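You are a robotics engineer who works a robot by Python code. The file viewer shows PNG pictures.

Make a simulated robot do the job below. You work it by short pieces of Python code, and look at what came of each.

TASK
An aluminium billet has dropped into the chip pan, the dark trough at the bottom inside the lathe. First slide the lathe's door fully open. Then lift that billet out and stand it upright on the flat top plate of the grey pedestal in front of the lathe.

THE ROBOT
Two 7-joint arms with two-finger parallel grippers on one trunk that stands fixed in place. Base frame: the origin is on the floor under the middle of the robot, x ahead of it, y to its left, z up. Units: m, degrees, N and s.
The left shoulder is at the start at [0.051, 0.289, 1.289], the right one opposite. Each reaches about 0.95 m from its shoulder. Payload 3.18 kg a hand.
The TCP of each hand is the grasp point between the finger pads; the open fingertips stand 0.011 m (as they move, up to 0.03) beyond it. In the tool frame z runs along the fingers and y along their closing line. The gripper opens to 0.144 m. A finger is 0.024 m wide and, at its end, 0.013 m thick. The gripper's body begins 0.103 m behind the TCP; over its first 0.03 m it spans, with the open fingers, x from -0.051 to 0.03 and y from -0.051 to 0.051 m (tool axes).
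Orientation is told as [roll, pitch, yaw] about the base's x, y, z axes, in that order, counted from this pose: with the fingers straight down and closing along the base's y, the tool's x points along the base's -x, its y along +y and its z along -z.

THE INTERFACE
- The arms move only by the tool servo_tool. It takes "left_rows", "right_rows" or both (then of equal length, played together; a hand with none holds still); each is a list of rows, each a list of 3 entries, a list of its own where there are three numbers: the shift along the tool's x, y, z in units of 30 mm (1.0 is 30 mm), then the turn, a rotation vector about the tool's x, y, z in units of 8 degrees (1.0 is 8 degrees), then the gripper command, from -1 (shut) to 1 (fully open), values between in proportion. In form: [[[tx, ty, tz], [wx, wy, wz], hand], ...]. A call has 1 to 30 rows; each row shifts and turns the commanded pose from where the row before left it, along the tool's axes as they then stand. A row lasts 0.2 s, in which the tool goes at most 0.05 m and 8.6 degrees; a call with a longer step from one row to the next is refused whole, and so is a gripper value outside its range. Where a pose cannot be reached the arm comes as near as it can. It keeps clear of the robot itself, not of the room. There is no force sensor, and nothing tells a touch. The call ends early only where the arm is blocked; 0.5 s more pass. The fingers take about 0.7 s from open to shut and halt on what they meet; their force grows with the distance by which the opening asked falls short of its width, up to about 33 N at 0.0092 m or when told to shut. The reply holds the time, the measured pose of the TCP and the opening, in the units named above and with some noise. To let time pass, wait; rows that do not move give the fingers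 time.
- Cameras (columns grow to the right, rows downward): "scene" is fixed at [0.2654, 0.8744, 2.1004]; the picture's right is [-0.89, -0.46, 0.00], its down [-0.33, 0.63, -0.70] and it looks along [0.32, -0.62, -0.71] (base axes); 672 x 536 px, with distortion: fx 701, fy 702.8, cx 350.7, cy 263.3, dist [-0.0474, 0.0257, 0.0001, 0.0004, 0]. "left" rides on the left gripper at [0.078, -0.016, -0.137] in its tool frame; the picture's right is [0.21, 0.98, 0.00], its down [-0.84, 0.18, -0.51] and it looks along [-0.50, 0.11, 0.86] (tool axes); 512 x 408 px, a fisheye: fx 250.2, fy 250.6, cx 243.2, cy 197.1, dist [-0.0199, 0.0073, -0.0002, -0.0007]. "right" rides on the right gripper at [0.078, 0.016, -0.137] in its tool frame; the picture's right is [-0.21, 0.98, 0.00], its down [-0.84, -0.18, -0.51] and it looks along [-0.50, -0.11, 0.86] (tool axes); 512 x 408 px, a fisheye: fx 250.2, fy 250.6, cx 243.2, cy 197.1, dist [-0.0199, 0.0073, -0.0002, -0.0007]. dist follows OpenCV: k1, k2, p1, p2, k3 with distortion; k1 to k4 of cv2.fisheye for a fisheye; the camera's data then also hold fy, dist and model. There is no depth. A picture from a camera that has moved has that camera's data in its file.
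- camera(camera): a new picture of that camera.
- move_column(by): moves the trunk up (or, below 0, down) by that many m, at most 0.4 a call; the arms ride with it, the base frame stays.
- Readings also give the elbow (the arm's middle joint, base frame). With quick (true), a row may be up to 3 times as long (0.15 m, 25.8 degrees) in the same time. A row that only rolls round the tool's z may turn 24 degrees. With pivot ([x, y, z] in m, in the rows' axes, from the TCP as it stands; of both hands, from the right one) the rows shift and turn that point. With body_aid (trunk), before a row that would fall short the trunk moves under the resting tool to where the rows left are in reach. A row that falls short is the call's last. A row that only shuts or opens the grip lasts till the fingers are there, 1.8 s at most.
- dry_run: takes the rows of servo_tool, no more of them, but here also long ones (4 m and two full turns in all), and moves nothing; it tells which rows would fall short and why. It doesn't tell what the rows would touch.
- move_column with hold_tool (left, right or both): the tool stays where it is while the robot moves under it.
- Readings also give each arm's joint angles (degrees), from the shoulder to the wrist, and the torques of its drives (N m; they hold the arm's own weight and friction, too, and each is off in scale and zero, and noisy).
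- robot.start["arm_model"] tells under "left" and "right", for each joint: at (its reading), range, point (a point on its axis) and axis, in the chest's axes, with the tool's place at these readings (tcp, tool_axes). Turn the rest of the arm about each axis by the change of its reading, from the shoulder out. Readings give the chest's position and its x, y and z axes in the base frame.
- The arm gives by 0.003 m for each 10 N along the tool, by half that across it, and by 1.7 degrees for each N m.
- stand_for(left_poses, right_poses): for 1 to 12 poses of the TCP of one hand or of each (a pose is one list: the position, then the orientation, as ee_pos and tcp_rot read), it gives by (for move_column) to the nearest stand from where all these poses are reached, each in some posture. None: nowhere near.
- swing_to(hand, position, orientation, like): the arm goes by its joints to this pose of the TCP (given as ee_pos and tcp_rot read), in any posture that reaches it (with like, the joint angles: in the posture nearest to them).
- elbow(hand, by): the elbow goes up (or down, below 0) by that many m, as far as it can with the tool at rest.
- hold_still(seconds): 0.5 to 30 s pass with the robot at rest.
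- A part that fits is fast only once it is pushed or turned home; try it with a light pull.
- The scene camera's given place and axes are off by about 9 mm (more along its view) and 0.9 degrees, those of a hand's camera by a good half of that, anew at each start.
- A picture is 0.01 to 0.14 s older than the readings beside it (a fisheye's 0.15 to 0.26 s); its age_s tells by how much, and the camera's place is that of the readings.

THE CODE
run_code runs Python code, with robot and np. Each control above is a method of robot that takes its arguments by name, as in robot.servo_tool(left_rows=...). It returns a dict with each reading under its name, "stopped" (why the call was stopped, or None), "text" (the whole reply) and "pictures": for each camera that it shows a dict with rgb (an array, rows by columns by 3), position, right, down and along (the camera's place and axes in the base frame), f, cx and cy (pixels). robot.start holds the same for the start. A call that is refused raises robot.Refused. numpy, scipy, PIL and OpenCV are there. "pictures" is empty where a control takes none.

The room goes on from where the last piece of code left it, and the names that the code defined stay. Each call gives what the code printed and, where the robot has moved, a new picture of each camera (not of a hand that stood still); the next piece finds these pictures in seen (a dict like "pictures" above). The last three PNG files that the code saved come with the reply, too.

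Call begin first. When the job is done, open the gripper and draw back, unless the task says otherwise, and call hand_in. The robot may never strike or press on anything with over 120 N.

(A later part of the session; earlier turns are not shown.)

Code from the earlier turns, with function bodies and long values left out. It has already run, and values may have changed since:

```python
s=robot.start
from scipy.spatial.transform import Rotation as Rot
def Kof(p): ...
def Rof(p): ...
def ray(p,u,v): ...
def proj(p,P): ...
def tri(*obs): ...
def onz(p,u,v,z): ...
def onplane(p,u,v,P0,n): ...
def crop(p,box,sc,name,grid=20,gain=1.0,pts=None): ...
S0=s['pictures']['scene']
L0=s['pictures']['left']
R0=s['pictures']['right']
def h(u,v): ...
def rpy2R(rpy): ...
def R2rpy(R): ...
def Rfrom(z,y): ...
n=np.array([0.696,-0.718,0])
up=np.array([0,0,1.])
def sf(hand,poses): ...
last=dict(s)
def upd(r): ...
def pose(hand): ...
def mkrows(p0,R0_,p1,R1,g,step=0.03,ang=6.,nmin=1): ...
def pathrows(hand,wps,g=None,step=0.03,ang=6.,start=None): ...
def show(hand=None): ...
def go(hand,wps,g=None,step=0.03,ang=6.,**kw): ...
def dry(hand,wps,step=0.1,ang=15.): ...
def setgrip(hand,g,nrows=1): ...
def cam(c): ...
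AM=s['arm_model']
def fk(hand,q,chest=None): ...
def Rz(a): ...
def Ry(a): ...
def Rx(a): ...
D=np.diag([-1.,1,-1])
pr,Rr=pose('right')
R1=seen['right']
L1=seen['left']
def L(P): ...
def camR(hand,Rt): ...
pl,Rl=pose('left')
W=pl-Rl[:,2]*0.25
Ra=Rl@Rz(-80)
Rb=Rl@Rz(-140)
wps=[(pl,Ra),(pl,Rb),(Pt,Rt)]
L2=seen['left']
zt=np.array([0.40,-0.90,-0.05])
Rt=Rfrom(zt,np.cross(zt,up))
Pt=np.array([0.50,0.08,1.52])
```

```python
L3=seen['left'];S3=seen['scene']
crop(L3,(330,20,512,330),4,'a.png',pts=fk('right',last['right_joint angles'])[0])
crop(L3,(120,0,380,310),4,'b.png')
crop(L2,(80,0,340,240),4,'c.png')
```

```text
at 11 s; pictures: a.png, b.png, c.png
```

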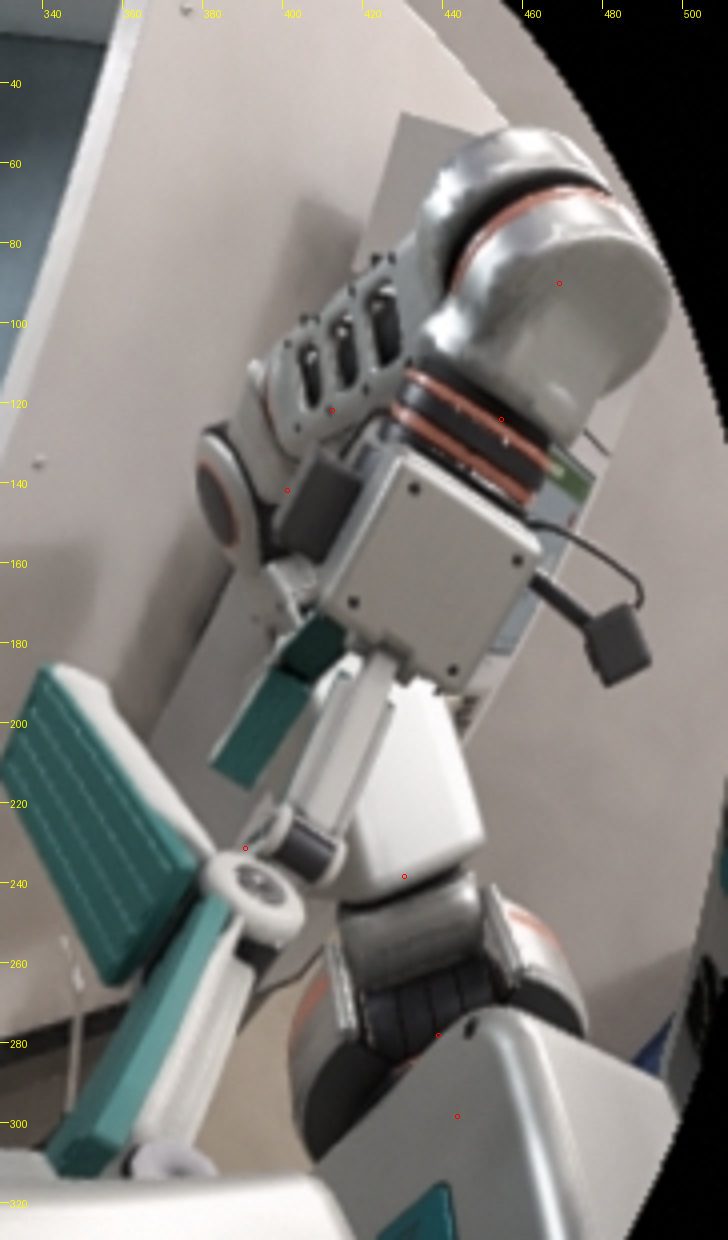

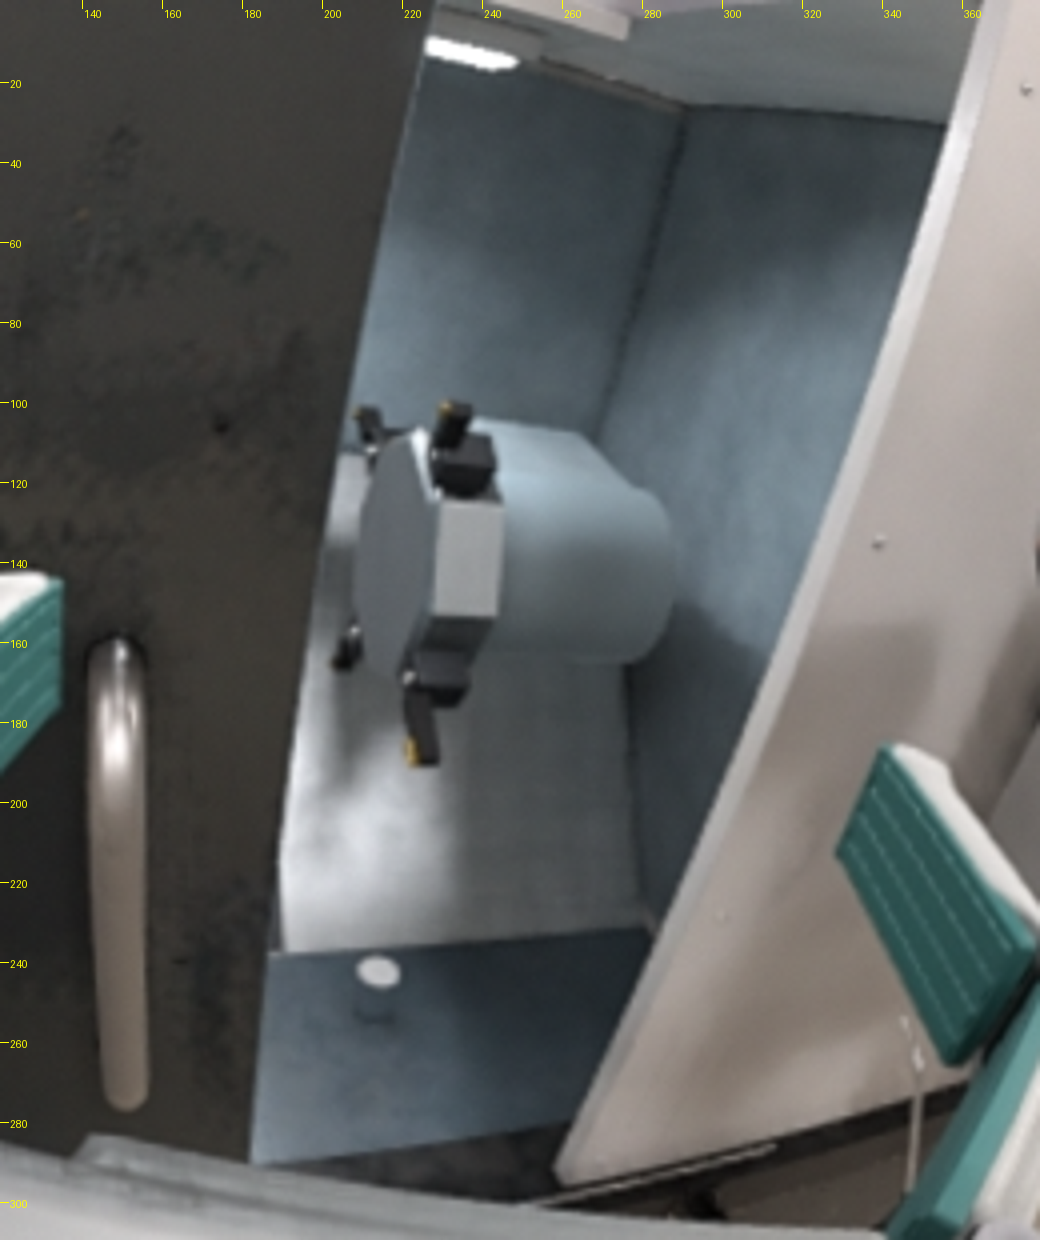

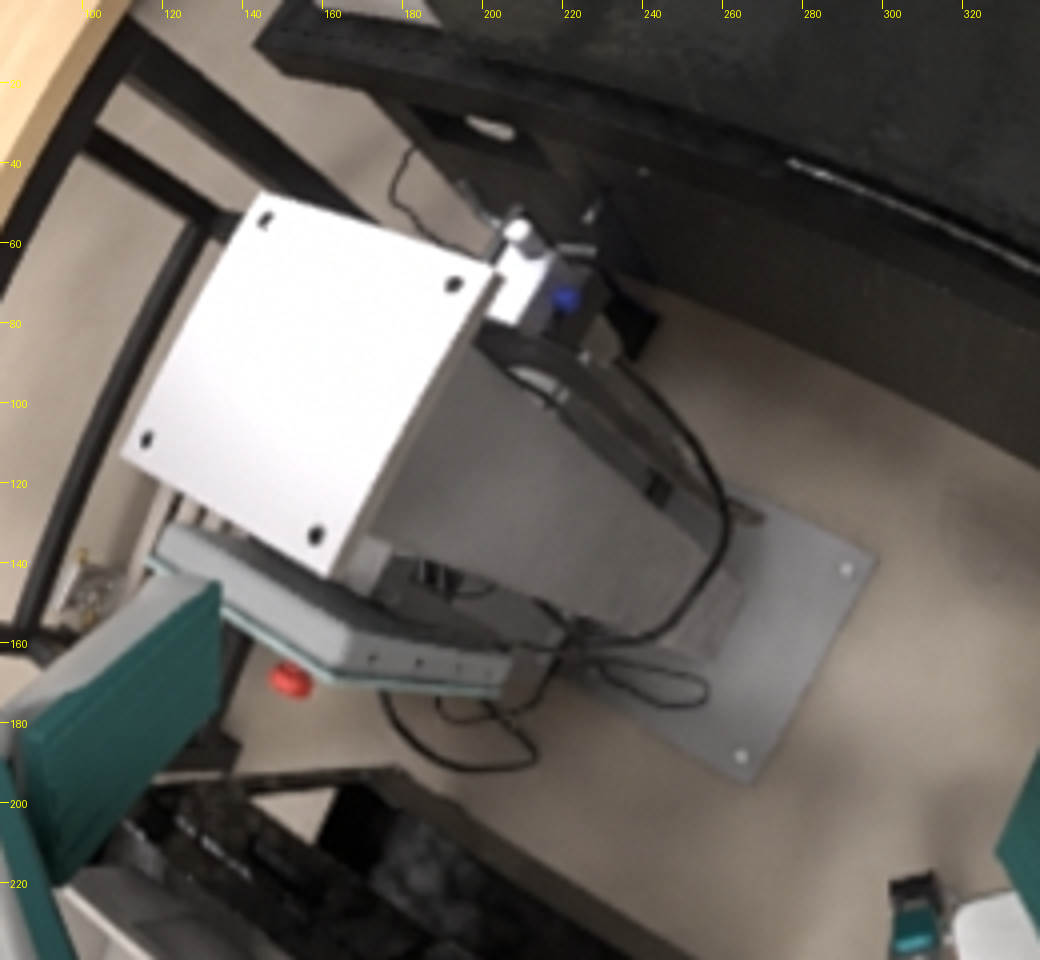

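```python
from scipy.optimize import least_squares
def c(x,y,ox,oy,sc): return (ox+x/sc-.5,oy+y/sc-.5)
def c2(x,y): return c(x,y,0,0,2)
crop(L2,(340,0,512,240),4,'a.png')
crop(S3,(460,0,672,460),2,'b.png')
views={'S':('scene',S0),'R0':('right',R0),'R1':('right',R1),'L0':('left',L0),'L1':('left',L1),'L2':('left',L2),'L3':('left',L3)}
obs={
'A':{'S':c2(532,722),'R0':c2(862,486),'L0':c2(552,584),'L1':c2(508,305),'L2':c(454,284,80,0,4)},
'B':{'S':c2(576,871),'R0':c2(934,405),'L0':c2(662,536),'L1':c2(640,280),'L2':c(316,535,80,0,4)},
'C':{'S':c2(355,767),'R0':c2(893,519),'L1':c2(548,372),'L2':c(265,219,80,0,4)},
'D':{'S':c2(384,923),'R0':c2(957,451),'L1':c2(660,360),'L2':c(146,440,80,0,4)},
'billet':{'S':c(484,614,300,60,4),'R0':c(456,555,40,90,4),'R1':c(537,680,0,0,3),'L1':c2(86,61),'L3':c(378,971,120,0,4)},
'scr1':{'S':c(333,112,500,0,4),'L3':c(879,543,120,0,4),'R0':c2(34,639)},
'scr2':{'S':c(88,1103,500,0,4),'R0':c(430,237,40,90,4),'L0':c2(142,207),'R1':c(483,449,0,0,3)},
'dscr1':{'S':c2(735,106),'L3':c(221,426,120,0,4)},
'dscr2':{'S':c2(731,415),'L3':c(181,960,120,0,4),'L1':c2(148,192)},
'tool':{'S':c(496,252,300,60,4),'R0':c(390,797,40,90,4),'L0':c2(29,446),'L3':c(411,753,120,0,4)},
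'foot1':{'R0':c2(599,257),'L0':c2(467,274),'L2':c(846,569,80,0,4)},
'foot2':{'R0':c2(661,174),'L0':c2(562,217),'L2':c(741,756,80,0,4)},
'estop':{'S':c2(581,1040),'L1':c2(714,231),'L2':c(290,680,80,0,4)},
'railend':{'S':c2(1207,539),'R0':c(234,91,40,90,4),'L3':c(776,1146,120,0,4),'R1':c(322,366,0,0,3)},
'opcorner':{'S':c(35,1155,500,0,4),'R0':c(472,240,40,90,4),'L0':c2(160,217),'L3':c(563,1186,120,0,4)},
}
cal={'scene':np.zeros(6),'left':np.zeros(6),'right':np.zeros(6)}
def fix(p,name,x=None):
    x=cal[name] if x is None else x
    R=Rof(p); q=dict(p); q['position']=np.array(p['position'])+R@x[:3]
    R=R@Rot.from_rotvec(x[3:]).as_matrix(); q['right'],q['down'],q['along']=R.T
    return q
PT={}
def BA():
    names=list(obs); 
    P0=[tri(*[(views[v][1],*uv) for v,uv in obs[k].items()])[0] for k in names]
    def res(x):
        cs={'scene':x[:6],'left':x[6:12],'right':x[12:18]}
        vv={k:fix(p,nm,cs[nm]) for k,(nm,p) in views.items()}
        r=[x[:3]/0.007,x[3:6]/np.radians(.6),x[6:9]/0.003,x[9:12]/np.radians(.4),x[12:15]/0.003,x[15:18]/np.radians(.4)]
        for i,k in enumerate(names):
            for v,uv in obs[k].items(): r.append((proj(vv[v],x[18+3*i:21+3*i])[0]-uv)/0.7)
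        return np.concatenate(r)
    o=least_squares(res,np.concatenate([np.zeros(18)]+P0),loss='soft_l1')
    x=o.x; cal.update(scene=x[:6],left=x[6:12],right=x[12:18])
    for k in cal: print(k,cal[k][:3],np.degrees(cal[k][3:]))
    for i,k in enumerate(names):
        PT[k]=x[18+3*i:21+3*i]
        print(k,PT[k],L(PT[k]),[round(float(np.linalg.norm(proj(fix(views[v][1],views[v][0]),PT[k])[0]-uv)),1) for v,uv in obs[k].items()])
BA()
```

```text
scene [ 0.0087 -0.0074 -0.0054] [0.2189 0.142  0.2492]
left [ 0.0051  0.0046 -0.0006] [ 0.0494  0.0667 -0.1294]
right [0.003  0.001  0.0062] [ 0.0908  0.1592 -0.0782]
A [0.7095 0.3035 1.1608] [0.7206 0.2759 1.1608] [0.3, 0.5, 0.5, 0.1, 0.1]
B [0.6042 0.4085 1.1607] [0.7181 0.1272 1.1607] [0.2, 0.6, 0.8, 0.1, 0.6]
C [0.8151 0.4075 1.1584] [0.8689 0.2747 1.1584] [0.1, 0.3, 1.4, 1.2]
D [0.7088 0.5129 1.1614] [0.8659 0.1251 1.1614] [0.1, 0.2, 0.4, 0.6]
billet [ 0.7947 -0.6358  0.7176] [0.1281 1.0096 0.7176] [0.5, 0.0, 0.2, 0.9, 0.3]
scr1 [ 0.4432 -0.5184  1.4469] [-0.0426  0.6807  1.4469] [0.3, 0.3, 0.2]
scr2 [ 0.4438 -0.5172  0.7252] [-0.0413  0.6803  0.7252] [0.4, 0.1, 0.6, 0.4]
dscr1 [ 0.7681 -0.1936  1.4674] [0.4168 0.6736 1.4674] [0.3, 0.3]
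dscr2 [ 0.7696 -0.1976  1.0876] [0.4151 0.6775 1.0876] [0.7, 0.4, 2.2]
tool [ 0.7939 -0.5957  1.0656] [0.1554 0.9803 1.0656] [0.3, 0.3, 0.9, 0.2]
foot1 [ 0.7066  0.1572 -0.0081] [ 0.6167  0.3789 -0.0081] [0.3, 0.5, 0.3]
foot2 [ 0.4594  0.4056 -0.0209] [ 0.6122  0.0285 -0.0209] [0.3, 0.6, 0.3]
estop [0.5562 0.4931 1.0773] [0.7425 0.033  1.0773] [0.0, 0.2, 0.3]
railend [ 0.2499 -0.6921  0.6826] [-0.3022  0.6708  0.6826] [0.3, 0.4, 0.6, 0.6]
opcorner [ 0.4687 -0.4957  0.6833] [-0.0085  0.6822  0.6833] [0.2, 0.3, 1.0, 0.5]
at 11 s; pictures: a.png, b.png
```

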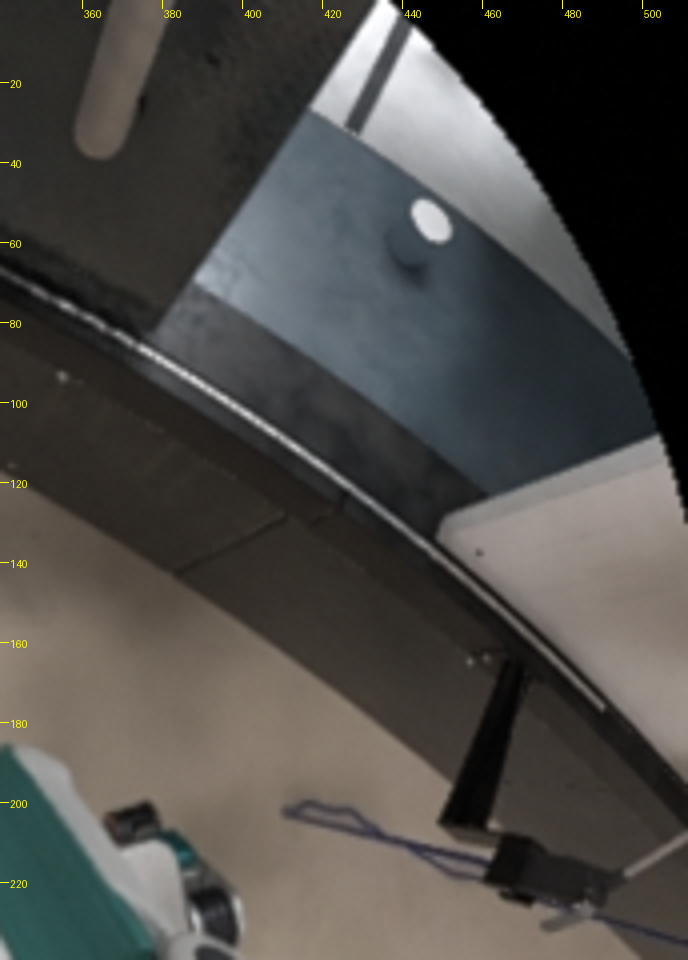

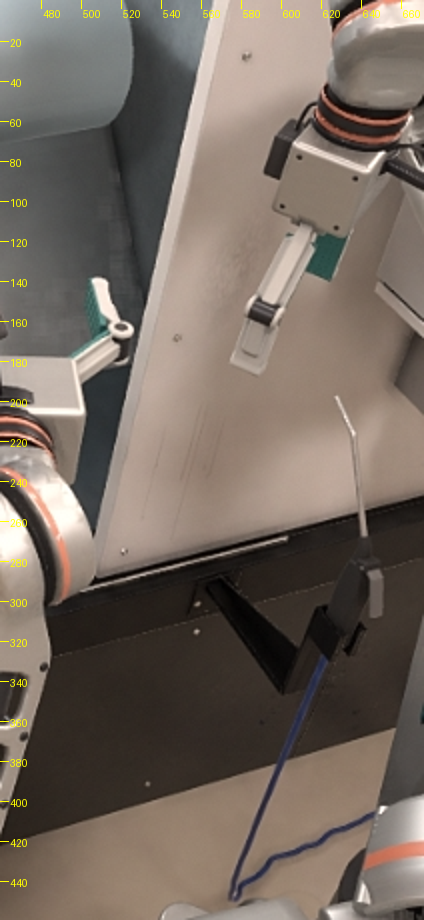

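```python
V={k:fix(p,nm) for k,(nm,p) in views.items()}
def T(name,**kw):
    P,er=tri(*[(V[k],*uv) for k,uv in kw.items()]); PT[name]=P; print(name,P,L(P),er); return P
T('guntip',S=(627.5,197.5),R1=(84,138),L3=(345.5,254))
T('gunbend',S=(636,216),R1=(89,119),L3=(349,264))
T('gunbase',S=(641,268),R1=(115,84),L2=(496,218))
T('gunarm',S=c(288,690,460,0,2),L2=c(445,825,340,0,4))
T('handle_top_base',S=c(178,245,300,60,4),L3=c(118,655,120,0,4),L1=c2(80,365))
T('handle_low_base',S=c(178,725,300,60,4),R0=c(908,697,40,90,4),L1=c2(198,175))
T('pend1',S=(647,144),R1=(39,175))
T('pend2',S=(657,192),R1=(49,141))
T('screen corner',S=c2(625,985),L2=c(330,680,80,0,4),L1=c2(668,120))
T('screen corner',S=c2(625,985),L2=c(330,680,80,0,4))
T('screen corner2',S=c2(398,1050),L2=c(148,562,80,0,4),L1=c2(712,320))
# handle bar axis from planes
def plane(p,uv1,uv2):
    o,d1=ray(p,*uv1);_,d2=ray(p,*uv2);m=np.cross(d1,d2);m/=np.linalg.norm(m);return m,m@o
pls=[plane(V['S'],c(225,450,300,60,4),c(225,720,300,60,4)),plane(V['L3'],c(117,800,120,0,4),c(124,1070,120,0,4)),plane(V['R0'],c(982,720,40,90,4),c(1015,890,40,90,4)),plane(V['L1'],c2(190,205),c2(125,305))]
for z in [1.1,1.2,1.28]:
    A=np.array([m[:2] for m,_ in pls]);b=np.array([d-m[2]*z for m,d in pls]);xy=np.linalg.lstsq(A,b,rcond=None)[0];print(z,xy,L([*xy,z]),A@xy-b)
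for uv in [(430,48),(367,207)]:
    print('pendant edge on panel',L(onplane(V['L3'],*uv,n*0.68,n)))
for uv in [c2(772,640),c2(803,5),c2(75,805),c2(0,680)]:
    print('door edge',L(onplane(V['S'],*uv,n*0.675,n)))
for uv in [c(368,604,300,60,4),c(900,492,300,60,4)]:
    print('pan back edge',L(onz(V['S'],*uv,0.65)))
for uv in [c(352,935,300,60,4),c(810,826,300,60,4)]:
    print('sill inner edge',L(onz(V['S'],*uv,0.68)))
print('billet w',np.linalg.norm(onz(V['S'],*c(450,614,300,60,4),.7176)-onz(V['S'],*c(519,614,300,60,4),.7176)))
```

```text
guntip [ 0.2525 -0.5065  1.0817] [-0.1712  0.5394  1.0817] [0.0017, 0.0042, 0.0027]
gunbend [ 0.2225 -0.4868  1.0573] [-0.1791  0.5044  1.0573] [0.0016, 0.0061, 0.0072]
gunbase [ 0.1748 -0.4387  0.9557] [-0.1798  0.4367  0.9557] [0.0028, 0.0054, 0.0081]
gunarm [ 0.184  -0.4669  0.6288] [-0.1928  0.4633  0.6288] [0.0007, 0.0007]
handle_top_base [ 0.797  -0.1563  1.3341] [0.4635 0.6669 1.3341] [0.002, 0.0029, 0.0009]
handle_low_base [ 0.8028 -0.1597  1.0029] [0.4652 0.6734 1.0029] [0.0008, 0.0038, 0.0044]
pend1 [ 0.2532 -0.6266  1.1557] [-0.2543  0.6261  1.1557] [0.0011, 0.0011]
pend2 [ 0.1877 -0.7806  0.9231] [-0.4085  0.6911  0.9231] [0.0012, 0.0012]
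screen corner [0.5291 0.4282 1.0506] [0.6779 0.0608 1.0506] [0.0257, 0.0491, 0.0665]
screen corner [0.541  0.4495 1.1037] [0.7013 0.0538 1.1037] [0.0002, 0.0002]
screen corner2 [0.6623 0.5722 1.1035] [0.8738 0.0501 1.1035] [0.003, 0.0029, 0.0004]
1.1 [ 0.7477 -0.1066] [0.4627 0.5969 1.1   ] [ 0.0013 -0.0005 -0.001   0.0015]
1.2 [ 0.7464 -0.1054] [0.4626 0.5952 1.2   ] [ 0.0003 -0.0001 -0.0002  0.0003]
1.28 [ 0.7454 -0.1045] [0.4624 0.5938 1.28  ] [-0.0005  0.0002  0.0004 -0.0006]
pendant edge on panel [-0.3405  0.68    1.8528]
pendant edge on panel [-0.3564  0.68    1.1768]
door edge [0.3527 0.675  0.6844]
door edge [0.3547 0.675  1.5547]
door edge [1.2405 0.675  0.6856]
door edge [1.244  0.675  0.9274]
pan back edge [0.1779 1.1197 0.65  ]
pan back edge [-0.29    1.1231  0.65  ]
sill inner edge [0.3155 0.7655 0.68  ]
sill inner edge [-0.0318  0.768   0.68  ]
billet w 0.051849716830725305
at 11 s; pictures: none, as the robot has not moved
```

```python
def jac(hand,q,chest=None):
    m=AM[hand]; T=np.eye(4); P=[];A=[]
    for i in range(7):
        p=np.array(m['point'][i]);a=np.array(m['axis'][i]);a=a/np.linalg.norm(a)
        P.append(T[:3,:3]@p+T[:3,3]);A.append(T[:3,:3]@a)
        th=np.radians(q[i]-m['at'][i]);K=np.array([[0,-a[2],a[1]],[a[2],0,-a[0]],[-a[1],a[0],0]])
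        R=np.eye(3)+np.sin(th)*K+(1-np.cos(th))*K@K
        Ti=np.eye(4);Ti[:3,:3]=R;Ti[:3,3]=p-R@p; T=T@Ti
    tcp=T[:3,:3]@np.array(m['tcp'])+T[:3,3]; Rt=T[:3,:3]@np.array(m['tool_axes']).T
    cp,cR=(np.array(last['chest position']),np.array(last['chest axes']).T) if chest is None else chest
    P=np.array(P+[tcp])@cR.T+cp;A=np.array(A)@cR.T
    J=np.vstack([np.cross(A,P[7]-P[:7]).T,A.T])
    return P,cR@Rt,J,A
def ik(hand,q,p,R,chest=None,w=None,it=60):
    q=np.array(q,float);rg=np.array(AM[hand]['range']);w=np.ones(7) if w is None else np.array(w,float)
    for _ in range(it):
        P,Rt,J,A=jac(hand,q,chest)
        er=np.r_[p-P[7],Rot.from_matrix(R@Rt.T).as_rotvec()]
        if np.linalg.norm(er)<1e-4: break
        ww=w.copy()
        for k in range(3):
            Jw=J*ww
            dq=np.degrees(ww*(Jw.T@np.linalg.solve(Jw@Jw.T+1e-4*np.eye(6),er)))
            bad=((q<=rg[:,0]+1e-6)&(dq<0))|((q>=rg[:,1]-1e-6)&(dq>0))
            if not (bad&(ww>0)).any(): break
            ww[bad]=0
        mx=np.abs(dq).max()
        if mx>15: dq*=15/mx
        q=np.clip(q+dq,rg[:,0],rg[:,1])
    return q,np.linalg.norm(er[:3])+0.2*np.linalg.norm(er[3:])
def sim(hand,q,wps,chest=None,w=None):
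    P,R,_,_=jac(hand,q,chest);p=P[7];out=[]
    for p1,R1 in wps:
        R1=R if R1 is None else R1; p1=np.array(p1,float)
        rv=Rot.from_matrix(R.T@R1).as_rotvec();N=int(max(1,np.linalg.norm(p1-p)/0.02,np.linalg.norm(rv)/0.07))
        for i in range(1,N+1):
            q,er=ik(hand,q,p+(p1-p)*i/N,R@Rot.from_rotvec(rv*i/N).as_matrix(),chest,w); out.append((q,er))
        p,R=p1,R1
    return out
tests=[('left',s['left_joint angles'],[141.6,37.6,-86.2,107.5,-118.8,133.4,-148.4]),('left',[141.6,37.6,-86.2,107.5,-118.8,133.4,-148.4],[135.9,37.0,-78.9,107.5,-128.1,142.2,-13.2]),('left',[135.9,37.0,-78.9,107.5,-128.1,142.2,-13.2],[76.4,34.1,-23.7,116.4,-113.1,73.0,-7.2]),('right',s['right_joint angles'],[131.7,29.6,-71.0,104.3,-107.9,152.5,-144.1])]
for hd,qa,qb in tests:
    P,R,_,_=jac(hd,qb)
    o=sim(hd,qa,[(P[7],R)]);print(np.round(o[-1][0]),qb,jac(hd,o[-1][0])[0][3],P[3])
o=sim('right',s['right_joint angles'],[(pr+[0,-0.05,0],Rz(-35)@Ry(-12)@D)])
for q,er in o: print(np.round(q),L(jac('right',q)[0][3]))
```

```text
[ 141.   38.  -85.  107. -120.  135. -149.] [141.6, 37.6, -86.2, 107.5, -118.8, 133.4, -148.4] [0.2439 0.4867 1.5295] [0.2409 0.4869 1.5317]
[ 128.   35.  -69.  107. -147.  160.  -26.] [135.9, 37.0, -78.9, 107.5, -128.1, 142.2, -13.2] [0.2928 0.475  1.4914] [0.2624 0.4841 1.5156]
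[  76.   34.  -24.  116. -113.   73.   -7.] [76.4, 34.1, -23.7, 116.4, -113.1, 73.0, -7.2] [0.3573 0.483  1.2444] [0.3572 0.4831 1.2444]
[ 129.   29.  -67.  104. -114.  158. -147.] [131.7, 29.6, -71.0, 104.3, -107.9, 152.5, -144.1] [ 0.3032 -0.4371  1.5083] [ 0.292  -0.4418  1.5175]
[ 128.   28.  -67.  103. -112.  157. -151.] [-0.0806  0.5247  1.5062]
[ 129.   29.  -67.  104. -113.  158. -148.] [-0.086   0.5253  1.5075]
[ 129.   29.  -68.  105. -115.  159. -145.] [-0.0914  0.5255  1.509 ]
[ 130.   30.  -68.  106. -116.  160. -142.] [-0.0969  0.5256  1.5108]
[ 131.   31.  -68.  107. -117.  160. -140.] [-0.1023  0.5253  1.5127]
[ 132.   31.  -69.  107. -118.  161. -137.] [-0.1078  0.5248  1.5148]
[ 133.   32.  -70.  108. -119.  162. -135.] [-0.1133  0.524   1.517 ]
[ 133.   32.  -70.  109. -121.  163. -133.] [-0.1188  0.523   1.5194]
[ 135.   33.  -72.  110. -121.  164. -130.] [-0.125   0.5214  1.5225]
at 11 s; pictures: none, as the robot has not moved
```

```python
e=np.array([0.715,0.699,0]);e/=np.linalg.norm(e);n=np.array([e[1],-e[0],0])
def W_(a,b,z): return a*e+b*n+z*up
def Rtop(yaw,down,roll=0):
    z=np.array([np.cos(np.radians(yaw))*np.cos(np.radians(down)),np.sin(np.radians(yaw))*np.cos(np.radians(down)),-np.sin(np.radians(down))])
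    y=np.array([np.sin(np.radians(yaw)),-np.cos(np.radians(yaw)),0])
    return Rfrom(z,y)@Rz(roll)
print(Rtop(0,0))
PC=(PT['A']+PT['B']+PT['C']+PT['D'])/4;print(PC,L(PC))
for dn in [0,15,30,45,60]:
    print('ped right',dn,[sf('right',[(PC+[0,0,0.045]-k*e,Rtop(48,dn))]) for k in [0,0.04]], 'billet',sf('right',[(PT['billet']-[0,0,0.025],Rtop(-40,dn))]))
H=np.array([0.746,-0.105,1.22]);print(L(H))
for d in [0,0.2,0.3,0.4,0.45,0.5,0.55]:
    print(d,[sf('left',[(H+d*e,Rtop(yw,0))]) for yw in [-45,-25,-10]],[sf('right',[(H+d*e,Rtop(yw,0))]) for yw in [0,20,35]])
```

```text
[[ 0.  0.  1.]
 [ 0. -1.  0.]
 [ 1.  0.  0.]]
[0.7094 0.4081 1.1603] [0.7925 0.2041 1.1603]
ped right 0 ['by: None', 'by: None'] billet by: -0.3
ped right 15 ['by: None', 'by: None'] billet by: -0.3
ped right 30 ['by: None', 'by: None'] billet by: -0.3
ped right 45 ['by: None', 'by: None'] billet by: -0.3
ped right 60 ['by: None', 'by: None'] billet by: -0.3
[0.46   0.5966 1.22  ]
0 ['by: 0.0', 'by: 0.0', 'by: -0.1'] ['by: 0.0', 'by: 0.0', 'by: 0.0']
0.2 ['by: -0.3', 'by: -0.3', 'by: -0.3'] ['by: -0.2', 'by: -0.3', 'by: -0.3']
0.3 ['by: -0.3', 'by: -0.3', 'by: -0.3'] ['by: None', 'by: None', 'by: None']
0.4 ['by: None', 'by: None', 'by: -0.3'] ['by: None', 'by: None', 'by: None']
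0.45 ['by: None', 'by: None', 'by: None'] ['by: None', 'by: None', 'by: None']
0.5 ['by: None', 'by: None', 'by: None'] ['by: None', 'by: None', 'by: None']
0.55 ['by: None', 'by: None', 'by: None'] ['by: None', 'by: None', 'by: None']
at 11 s; pictures: scene
```

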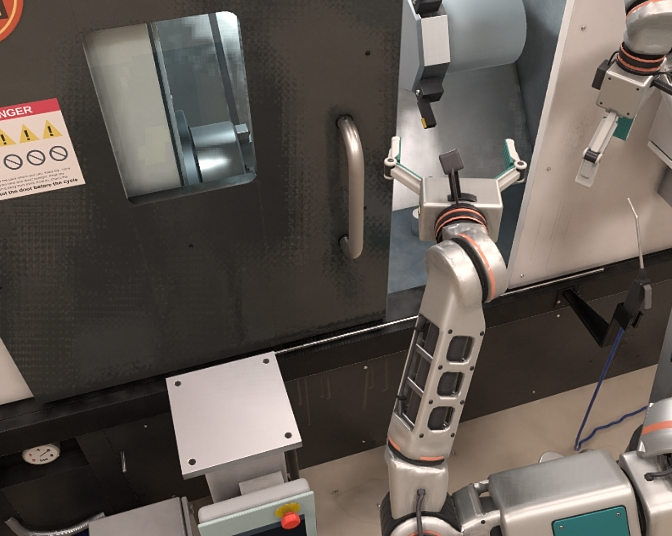

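```python
door_e=0.35
def obstacles():
    return {'panel':([-1.5,.68,.68],[-0.005,.71,2.0]),'base':([-1.5,.655,0],[1.6,.77,.685]),'pan':([-1.5,.7,0],[1.6,1.5,.65]),
    'door':([door_e,.672,.68],[door_e+.89,.705,2.0]),'handle':([door_e+.093,.58,.985],[door_e+.127,.68,1.35]),'pend':([-.7,.47,1.14],[-.25,.68,1.9]),'gun':([-.22,.40,.6],[-.15,.55,1.09]),
    'ped':([.70,.11,0],[.885,.295,1.161]),'screen':([.69,-.01,.7],[.89,.11,1.11]),'turret':([-.3,.95,1.04],[.2,1.4,1.55]),'rwall':([-.4,.7,.6],[-.29,1.5,2]),'lpanel':([.85,.70,.68],[1.6,.73,2.0])}
def spheres(hand,q,chest=None,op=0.144):
    P,R,J,A=jac(hand,q,chest);out=[]
    for t in np.linspace(0,1,7): out.append((P[1]+(P[3]-P[1])*t,0.07,'upper'))
    for t in np.linspace(0,1,7): out.append((P[3]+(P[5]-P[3])*t,0.06,'fore'))
    out.append((P[5],0.065,'wrist'));out.append((P[6],0.05,'wrist'))
    for z in [-.135]:
        for y in [-.025,.025]: out.append((P[7]+R@[-.01,y,z],0.05,'body'))
    out.append((P[7]+R@[.08,0,-.14],0.025,'cam'))
    for sg in [-1,1]:
        out.append((P[7]+R@[0,sg*(op/2+.007),0.002],0.014,'finger'));out.append((P[7]+R@[0,sg*(op/2+.018),-.045],0.018,'finger'))
    return out
def clear(hand,q,chest=None,op=0.144,skip=()):
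    sp=spheres(hand,q,chest,op);C=np.array([L(x[0]) for x in sp]);r=np.array([x[1] for x in sp]);res=[]
    for k,(lo,hi) in obstacles().items():
        if k in skip: continue
        d=np.linalg.norm(np.maximum(0,np.maximum(np.array(lo)-C,C-np.array(hi))),axis=1)-r
        i=d.argmin();res.append((round(float(d[i]),3),k,sp[i][2]))
    return sorted(res)
def armarm(ql,qr,chest=None,opl=.144,opr=.144):
    a=spheres('left',ql,chest,opl);b=spheres('right',qr,chest,opr)
    d=np.linalg.norm(np.array([x[0] for x in a])[:,None]-np.array([x[0] for x in b])[None],axis=2)-np.array([x[1] for x in a])[:,None]-np.array([x[1] for x in b])[None]
    i,j=np.unravel_index(d.argmin(),d.shape);return round(float(d[i,j]),3),a[i][2],b[j][2]
def report(hand,wps,q=None,chest=None,every=3,op=.144,skip=()):
    q=last[hand+'_joint angles'] if q is None else q
    o=sim(hand,q,wps,chest)
    for i,(q,er) in enumerate(o):
        if i%every==0 or i==len(o)-1:
            P=jac(hand,q,chest)[0]
            oth='left' if hand=='right' else 'right'
            aa=armarm(q,last['right_joint angles'],chest) if hand=='left' else armarm(last['left_joint angles'],q,chest)
            print(np.round(q).astype(int),'err%.3f'%er,'elb',np.round(L(P[3]),2),clear(hand,q,chest,op,skip)[:2],aa)
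    return o[-1][0]
print(clear('right',last['right_joint angles'])[:3])
pr,Rr=pose('right')
Ra=Rx(30)@Ry(-25)@Rr; Wr=pr-Rr[:,2]*.25
Pa=Wr+[-0.0,0.0,-0.06]+Ra[:,2]*.25
print(Pa)
q=report('right',[(Pa,Ra)])
```

```text
[(0.065, 'pend', 'upper'), (0.09, 'panel', 'upper'), (0.186, 'gun', 'upper')]
[ 0.419  -0.0365  1.4153]
[ 129   29  -68  105 -109  149 -140] err0.000 elb [-0.09  0.53  1.51] [(0.07, 'pend', 'upper'), (0.085, 'panel', 'upper')] (0.109, 'finger', 'finger')
[ 122   28  -60  107 -114  139 -127] err0.000 elb [-0.07  0.54  1.48] [(0.071, 'panel', 'upper'), (0.083, 'pend', 'upper')] (0.067, 'finger', 'finger')
[ 115   26  -54  111 -121  129 -117] err0.000 elb [-0.05  0.55  1.45] [(0.061, 'panel', 'upper'), (0.093, 'pend', 'upper')] (0.029, 'finger', 'finger')
[ 111   25  -53  114 -127  123 -110] err0.000 elb [-0.03  0.55  1.43] [(0.056, 'panel', 'upper'), (0.098, 'pend', 'upper')] (0.007, 'finger', 'finger')
at 11 s; pictures: none, as the robot has not moved
```

```python
T('note',L0=c2(845,263),R0=c2(940,122),L1=c2(909,99),L2=(151,267))
T('bin1',L0=c2(858,345),L1=c2(900,178));T('bin2',L0=c2(868,432),L1=c2(882,272))
T('cartcorner',L0=c2(615,105),R0=c2(670,52),L2=(272,252))
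T('cartcorner top',L0=c2(720,98),L2=(249,297))
T('lathe end',L1=c2(523,382),L2=c(255,45,80,0,4))
T('valve',L1=c2(478,288),L2=c(518,230,80,0,4))
H=np.array([0.746,-0.105,1.22])
Rh=Rtop(-30,0)
q=report('left',[(H-Rh[:,2]*0.13+[0,0,0.03],Rh)])
```

```text
note [0.2548 0.814  0.7789] [ 0.7512 -0.4039  0.7789] [0.0017, 0.0031, 0.005, 0.0033]
bin1 [0.3667 0.7772 0.9359] [ 0.8056 -0.2994  0.9359] [0.0005, 0.0005]
bin2 [0.5054 0.8907 0.9616] [ 0.984  -0.2836  0.9616] [0.0003, 0.0003]
cartcorner [0.0813 0.4303 0.1624] [ 0.359  -0.2509  0.1624] [0.0061, 0.0009, 0.0053]
cartcorner top [0.0923 0.4287 0.8198] [ 0.3657 -0.242   0.8198] [0.0109, 0.0109]
lathe end [1.5568 0.6655 0.6883] [1.5784 0.6125 0.6883] [0.004, 0.004]
valve [0.7754 0.2816 1.0892] [0.7514 0.3407 1.0892] [0.0006, 0.0006]
[  74   34  -25  119 -117   71   -4] err0.000 elb [ 0.59 -0.1   1.23] [(0.11, 'screen', 'upper'), (0.174, 'ped', 'upper')] (0.119, 'finger', 'finger')
[  69   33  -30  124 -132   68    5] err0.000 elb [ 0.58 -0.09  1.2 ] [(0.093, 'screen', 'upper'), (0.166, 'ped', 'upper')] (0.109, 'finger', 'finger')
[  64   30  -36  126 -150   67   12] err0.000 elb [ 0.57 -0.08  1.17] [(0.08, 'screen', 'upper'), (0.159, 'ped', 'upper')] (0.122, 'finger', 'finger')
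[  66   37  -51  126 -164   57   33] err0.039 elb [ 0.58 -0.11  1.18] [(0.096, 'screen', 'upper'), (0.169, 'ped', 'fore')] (0.168, 'finger', 'finger')
[  36   28  -31  124 -164   58   11] err0.163 elb [ 0.5  -0.14  1.04] [(0.108, 'ped', 'finger'), (0.14, 'screen', 'fore')] (0.267, 'finger', 'finger')
[  15  -23   -6  108 -164   52  -56] err0.129 elb [0.22 0.01 0.98] [(0.086, 'handle', 'finger'), (0.153, 'ped', 'finger')] (0.295, 'cam', 'finger')
at 11 s; pictures: none, as the robot has not moved
```

```python
for uv in [c2(296,50),c2(362,368),c2(315,50),c2(385,365)]:
    print('left jamb',L(onplane(V['S'],*uv,n*0.715,n)))
rng=np.random.default_rng(0)
def sols(hand,p,R,chest=None,N=60,op=.144,skip=()):
    rg=np.array(AM[hand]['range']);out=[]
    for _ in range(N):
        q0=rg[:,0]+(rg[:,1]-rg[:,0])*rng.random(7); q0[0]=rng.uniform(0,150);q0[1]=rng.uniform(-20,70)
        q,er=ik(hand,q0,p,R,chest,it=80)
        if er<1e-3 and all(np.abs(q-o[0]).max()>15 for o in out): out.append((q,jac(hand,q,chest)[0][3],clear(hand,q,chest,op,skip)[0]))
    out.sort(key=lambda o:(np.sign(o[0][5]),o[0][2]));return out
for o in sols('left',H-Rh[:,2]*0.1,Rh): print(np.round(o[0]).astype(int),np.round(o[1],2),o[2])
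```

```text
left jamb [0.7906 0.715  1.5609]
left jamb [0.793  0.715  1.2207]
left jamb [0.7752 0.715  1.5584]
left jamb [0.77  0.715 1.219]
[ 110   15 -123  110   12  -73  -33] [0.39 0.36 1.39] (0.088, 'handle', 'finger')
[  97   20 -109  110    9  -70  -50] [0.4  0.39 1.32] (0.088, 'handle', 'finger')
[ 84  23 -95 110   8 -67 -66] [0.4  0.4  1.25] (0.088, 'handle', 'finger')
[ 66  21 -74 110   7 -64 -89] [0.37 0.39 1.15] (0.084, 'screen', 'upper')
[  50   15  -57  110    8  -60 -112] [0.34 0.36 1.07] (0.088, 'handle', 'finger')
[  24  -17  -23  110   17  -57 -171] [0.22 0.17 0.99] (0.088, 'handle', 'finger')
[ 119    7 -135  110  152   76  120] [0.38 0.31 1.45] (0.088, 'handle', 'finger')
[  94   21 -105  110  150   70   88] [0.4  0.39 1.3 ] (0.088, 'handle', 'finger')
[ 69  22 -78 110 153  64  60] [0.38 0.4  1.17] (0.084, 'screen', 'upper')
[ 54  17 -60 110 155  61  41] [0.35 0.37 1.09] (0.088, 'handle', 'finger')
[ 29  -8 -31 110 164  57  -6] [0.25 0.22 0.99] (0.088, 'handle', 'finger')
at 11 s; pictures: none, as the robot has not moved
```

```python
def jreport(hand,qa,qb,chest=None,N=8,op=.144,other=None,skip=()):
    qa=np.array(qa,float);qb=np.array(qb,float)
    for t in np.linspace(0,1,N+1):
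        q=qa+(qb-qa)*t;P,R,_,_=jac(hand,q,chest)
        oq=other if other is not None else last[('right' if hand=='left' else 'left')+'_joint angles']
        aa=armarm(q,oq,chest) if hand=='left' else armarm(oq,q,chest)
        print(np.round(q).astype(int),'tcp',np.round(P[7],2),'elb',np.round(P[3],2),clear(hand,q,chest,op,skip)[:2],aa)
Pl=np.array([0.62,0.05,1.33]);Rlp=Rtop(-30,0)
ql,er=ik('left',[45,12,-45,120,10,-60,-112],Pl,Rlp);print(ql,er)
jreport('left',last['left_joint angles'],ql)
for o in sols('right',np.array([0.50,-0.2,1.5]),Rtop(10,-35)): print(np.round(o[0]).astype(int),np.round(o[1],2),o[2])
```

```text
[  54.2948   24.8818  -41.8018  126.4562   35.0511  -74.3443 -117.9099] 1.7268584978851656e-05
[  76   34  -24  116 -113   73   -7] tcp [0.5  0.08 1.52] elb [0.36 0.48 1.24] [(0.117, 'screen', 'upper'), (0.176, 'ped', 'upper')] (0.124, 'finger', 'finger')
[ 74  33 -26 118 -95  55 -21] tcp [0.45 0.05 1.54] elb [0.36 0.48 1.23] [(0.104, 'screen', 'upper'), (0.168, 'ped', 'upper')] (0.084, 'finger', 'finger')
[ 71  32 -28 119 -76  36 -35] tcp [0.41 0.04 1.57] elb [0.36 0.47 1.21] [(0.094, 'screen', 'upper'), (0.161, 'ped', 'upper')] (0.087, 'finger', 'body')
[ 68  31 -30 120 -58  18 -49] tcp [0.41 0.05 1.6 ] elb [0.36 0.46 1.19] [(0.086, 'screen', 'upper'), (0.157, 'ped', 'upper')] (0.098, 'finger', 'body')
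[ 65  29 -33 121 -39  -1 -63] tcp [0.45 0.07 1.62] elb [0.36 0.45 1.18] [(0.08, 'screen', 'upper'), (0.155, 'ped', 'upper')] (0.119, 'finger', 'body')
[ 63  28 -35 123 -21 -19 -76] tcp [0.51 0.09 1.6 ] elb [0.35 0.45 1.16] [(0.078, 'screen', 'upper'), (0.156, 'ped', 'upper')] (0.141, 'finger', 'body')
[ 60  27 -37 124  -2 -38 -90] tcp [0.57 0.09 1.54] elb [0.35 0.44 1.14] [(0.079, 'screen', 'upper'), (0.158, 'ped', 'fore')] (0.157, 'finger', 'finger')
[  57   26  -40  125   17  -56 -104] tcp [0.61 0.07 1.44] elb [0.35 0.43 1.13] [(0.084, 'screen', 'upper'), (0.162, 'ped', 'fore')] (0.178, 'finger', 'finger')
[  54   25  -42  126   35  -74 -118] tcp [0.62 0.05 1.33] elb [0.34 0.42 1.11] [(0.091, 'screen', 'upper'), (0.15, 'handle', 'finger')] (0.188, 'body', 'finger')
at 11 s; pictures: none, as the robot has not moved
```

```python
import time
t0=time.time()
def by(hand,p,R):
    return robot.stand_for(**{hand+'_poses':[list(map(float,list(p)+list(R2rpy(R))))]})['by']
sh=np.array([0.05,0.289,1.29])
res={}
for el in [0,25,50,75]:
    R=Rtop(0,el,60);row=[]
    for r in np.arange(0.86,1.40,0.02):
        b=by('left',sh+R[:,2]*r,R);row.append((round(float(r),2),b))
        if b is None: break
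    print(el,row,time.time()-t0)
```

```text
0 [(0.86, -0.3), (0.88, -0.3), (0.9, -0.3), (0.92, -0.3), (0.94, -0.3), (0.96, -0.3), (0.98, None)] 1.5239126682281494
25 [(0.86, -0.1), (0.88, -0.2), (0.9, -0.2), (0.92, -0.2), (0.94, -0.3), (0.96, -0.3), (0.98, -0.3), (1.0, -0.3), (1.02, -0.3), (1.04, -0.3), (1.06, -0.3), (1.08, -0.3), (1.1, -0.3), (1.12, None)] 3.3909082412719727
50 [(0.86, -0.1), (0.88, -0.1), (0.9, -0.2), (0.92, -0.2), (0.94, -0.2), (0.96, -0.2), (0.98, -0.2), (1.0, -0.2), (1.02, -0.3), (1.04, -0.3), (1.06, -0.3), (1.08, -0.3), (1.1, -0.3), (1.12, -0.3), (1.14, -0.3), (1.16, -0.3), (1.18, -0.3), (1.2, -0.3), (1.22, -0.3), (1.24, None)] 6.11077880859375
75 [(0.86, None)] 6.2494447231292725
at 11 s; pictures: scene
```

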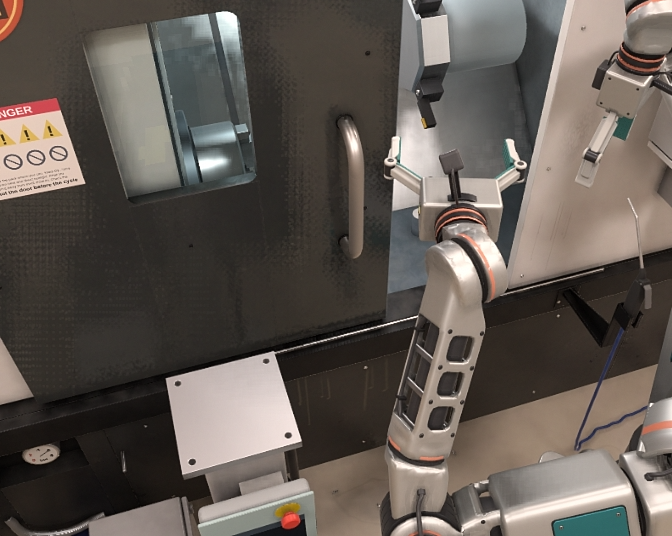

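```python
ch=(np.array([0.25,0,0.99]),Ry(25))
door_e=0.78
Bp=PT['billet']-[0,0,0.028]
for dn in [25,45]:
  print('pick',dn)
  for o in sols('right',Bp,Rtop(-42,dn),ch,op=.1): print(np.round(o[0]).astype(int),np.round(L(o[1]),2),o[2])
print('door end')
for o in sols('left',W_(0.89,0.597,1.25),Rtop(-20,10),ch,op=.035,skip=('handle',)): print(np.round(o[0]).astype(int),np.round(o[1],2),o[2])
print('ped right')
for o in sols('right',PC+[0,0,.04]-0.03*e,Rtop(55,20),ch,op=.05): print(np.round(o[0]).astype(int),np.round(o[1],2),o[2])
door_e=0.35
```

```text
pick 25
[ 132   73 -142  111   30  -82  -36] [-0.16  0.73  0.99] (-0.062, 'panel', 'upper')
[ 95  78 -98 111  28 -83 -48] [-0.19  0.71  0.94] (-0.069, 'panel', 'upper')
[ 74  78 -74 111  27 -83 -53] [-0.19  0.7   0.92] (-0.07, 'panel', 'upper')
[ 55  76 -52 111  26 -84 -58] [-0.2   0.69  0.89] (-0.07, 'panel', 'upper')
[ 28  60 -13 111  21 -83 -79] [-0.2   0.65  0.8 ] (-0.06, 'panel', 'fore')
[-32 147  -9 111  34 -71   8] [0.04 0.73 1.12] (-0.032, 'panel', 'upper')
[  28   28   12  111   11  -78 -118] [-0.1   0.55  0.67] (-0.045, 'panel', 'fore')
[  37    4   30  111    5  -70 -151] [0.04 0.5  0.63] (-0.026, 'base', 'fore')
[  47   -9   42  111    4  -65 -172] [0.13 0.48 0.65] (-0.014, 'base', 'fore')
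[ 57 -18  55 111   4 -61 170] [0.19 0.47 0.69] (0.003, 'base', 'fore')
[-63 104  56 111  29 -82 -42] [-0.17  0.72  0.97] (-0.06, 'panel', 'upper')
[108 -23 113 111  16 -54  98] [0.32 0.55 0.93] (0.025, 'pan', 'finger')
[129  -8 138 111  25 -58  63] [0.27 0.62 1.05] (0.025, 'pan', 'finger')
[ 129   74 -139  111  163   82   96] [-0.16  0.73  0.99] (-0.061, 'panel', 'upper')
[ 81  78 -82 111 160  83  81] [-0.19  0.71  0.93] (-0.07, 'panel', 'upper')
[ 27  31  10 111 147  79  21] [-0.11  0.56  0.67] (-0.052, 'panel', 'fore')
[-46 108  35 111 164  81  98] [-0.15  0.73  1.  ] (-0.063, 'panel', 'upper')
[ 49 -12  46 111 149  64 -32] [0.15 0.48 0.66] (-0.009, 'base', 'fore')
[ 61 -20  60 111 152  60 -50] [0.22 0.48 0.71] (0.012, 'base', 'fore')
pick 45
[ 141   75 -139  106   58  -70  -65] [-0.17  0.72  1.01] (-0.06, 'panel', 'upper')
[ 107   79 -100  106   58  -76  -71] [-0.19  0.71  0.96] (-0.067, 'panel', 'upper')
[ 78  79 -66 106  57 -81 -75] [-0.19  0.71  0.93] (-0.07, 'panel', 'upper')
[ 53  74 -35 106  56 -86 -80] [-0.19  0.69  0.89] (-0.07, 'panel', 'upper')
[ 40  63 -14 106  54 -94 -88] [-0.18  0.67  0.82] (-0.065, 'panel', 'upper')
[  37   43    5  106   46 -104 -104] [-0.12  0.63  0.73] (-0.06, 'panel', 'fore')
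[-24 114  17 106  57 -61 -57] [-0.14  0.73  1.06] (-0.06, 'panel', 'upper')
[  42   24   19  106   35 -107 -123] [-0.03  0.59  0.68] (-0.038, 'panel', 'fore')
[-40 105  41 106  58 -70 -65] [-0.17  0.72  1.01] (-0.06, 'panel', 'upper')
[  65   -9   51  106    3  -94 -172] [0.19 0.54 0.71] (0.022, 'base', 'fore')
[ 76 -16  64 106  -7 -85 172] [0.25 0.54 0.77] (0.024, 'pan', 'finger')
[133  -9 129 106 -25 -39  94] [0.27 0.61 1.07] (0.024, 'pan', 'finger')
[146   6 147 106  -6 -28  50] [0.18 0.66 1.15] (0.024, 'pan', 'finger')
[ 118   79 -112  106 -164   75   69] [-0.18  0.71  0.97] (-0.065, 'panel', 'upper')
[ 37  45   3 106 163 103  14] [-0.13  0.64  0.74] (-0.06, 'panel', 'fore')
[ -23  115   16  106 -156   60   91] [-0.14  0.73  1.07] (-0.06, 'panel', 'upper')
[ 46  16  25 106 140 107 -21] [0.02 0.58 0.67] (-0.022, 'base', 'fore')
[ 58  -3  42 106 129  99 -41] [0.15 0.55 0.69] (0.004, 'base', 'fore')
[ 135   -8  132  106  137   38 -109] [0.26 0.62 1.08] (0.024, 'pan', 'finger')
[ 146    5  146  106  158   29 -142] [0.19 0.65 1.14] (0.024, 'pan', 'finger')
door end
[ 167   19 -141   61  141  -17 -169] [0.51 0.39 1.24] (0.039, 'ped', 'fore')
[ 156   26 -115   61  107  -30 -148] [0.53 0.42 1.2 ] (-0.011, 'ped', 'upper')
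[ 135   27  -71   61   83  -54 -145] [0.58 0.43 1.11] (-0.07, 'screen', 'upper')
[ 122   18  -37   61   67  -72 -150] [0.62 0.38 1.05] (-0.07, 'ped', 'upper')
[ 116    4   -9   61   51  -84 -160] [0.63 0.31 1.02] (-0.06, 'ped', 'fore')
[ 116   -9   14   61   34  -89 -172] [0.63 0.24 1.02] (-0.034, 'ped', 'fore')
[123 -21  42  61  14 -88 172] [0.61 0.18 1.05] (-0.008, 'ped', 'fore')
[165 -22 135  61 -55 -54 124] [0.51 0.17 1.23] (0.049, 'door', 'finger')
[ 169   16 -147   61  -29   15   -9] [0.5  0.37 1.25] (0.048, 'ped', 'fore')
[ 161   23 -126   61  -75   24   15] [0.52 0.41 1.22] (0.01, 'ped', 'upper')
[ 146   28  -93   61 -109   42   14] [0.56 0.43 1.15] (-0.045, 'ped', 'fore')
[ 124   21  -45   61 -146   68   -5] [0.61 0.4  1.06] (-0.07, 'ped', 'upper')
[ 118   12  -25   61 -163   77  -18] [0.62 0.35 1.03] (-0.064, 'ped', 'upper')
[116  -8  12  61 164  89 -43] [0.63 0.25 1.02] (-0.036, 'ped', 'fore')
[123 -21  41  61 142  88 -60] [0.61 0.18 1.05] (-0.008, 'ped', 'fore')
[164 -23 133  61  97  55 -84] [0.51 0.17 1.23] (0.049, 'door', 'finger')
ped right
[ 168  -21  -98   60  111  -38 -122] [ 0.47 -0.13  1.24] (0.025, 'ped', 'finger')
[ 147  -23  -69   60   85  -63 -118] [ 0.54 -0.12  1.16] (0.025, 'ped', 'finger')
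[ 170  -21 -101   60  -83   36   38] [ 0.46 -0.13  1.25] (0.025, 'ped', 'finger')
[ 147  -23  -70   60 -128   63   28] [ 0.54 -0.12  1.16] (0.025, 'ped', 'finger')
at 11 s; pictures: none, as the robot has not moved
```

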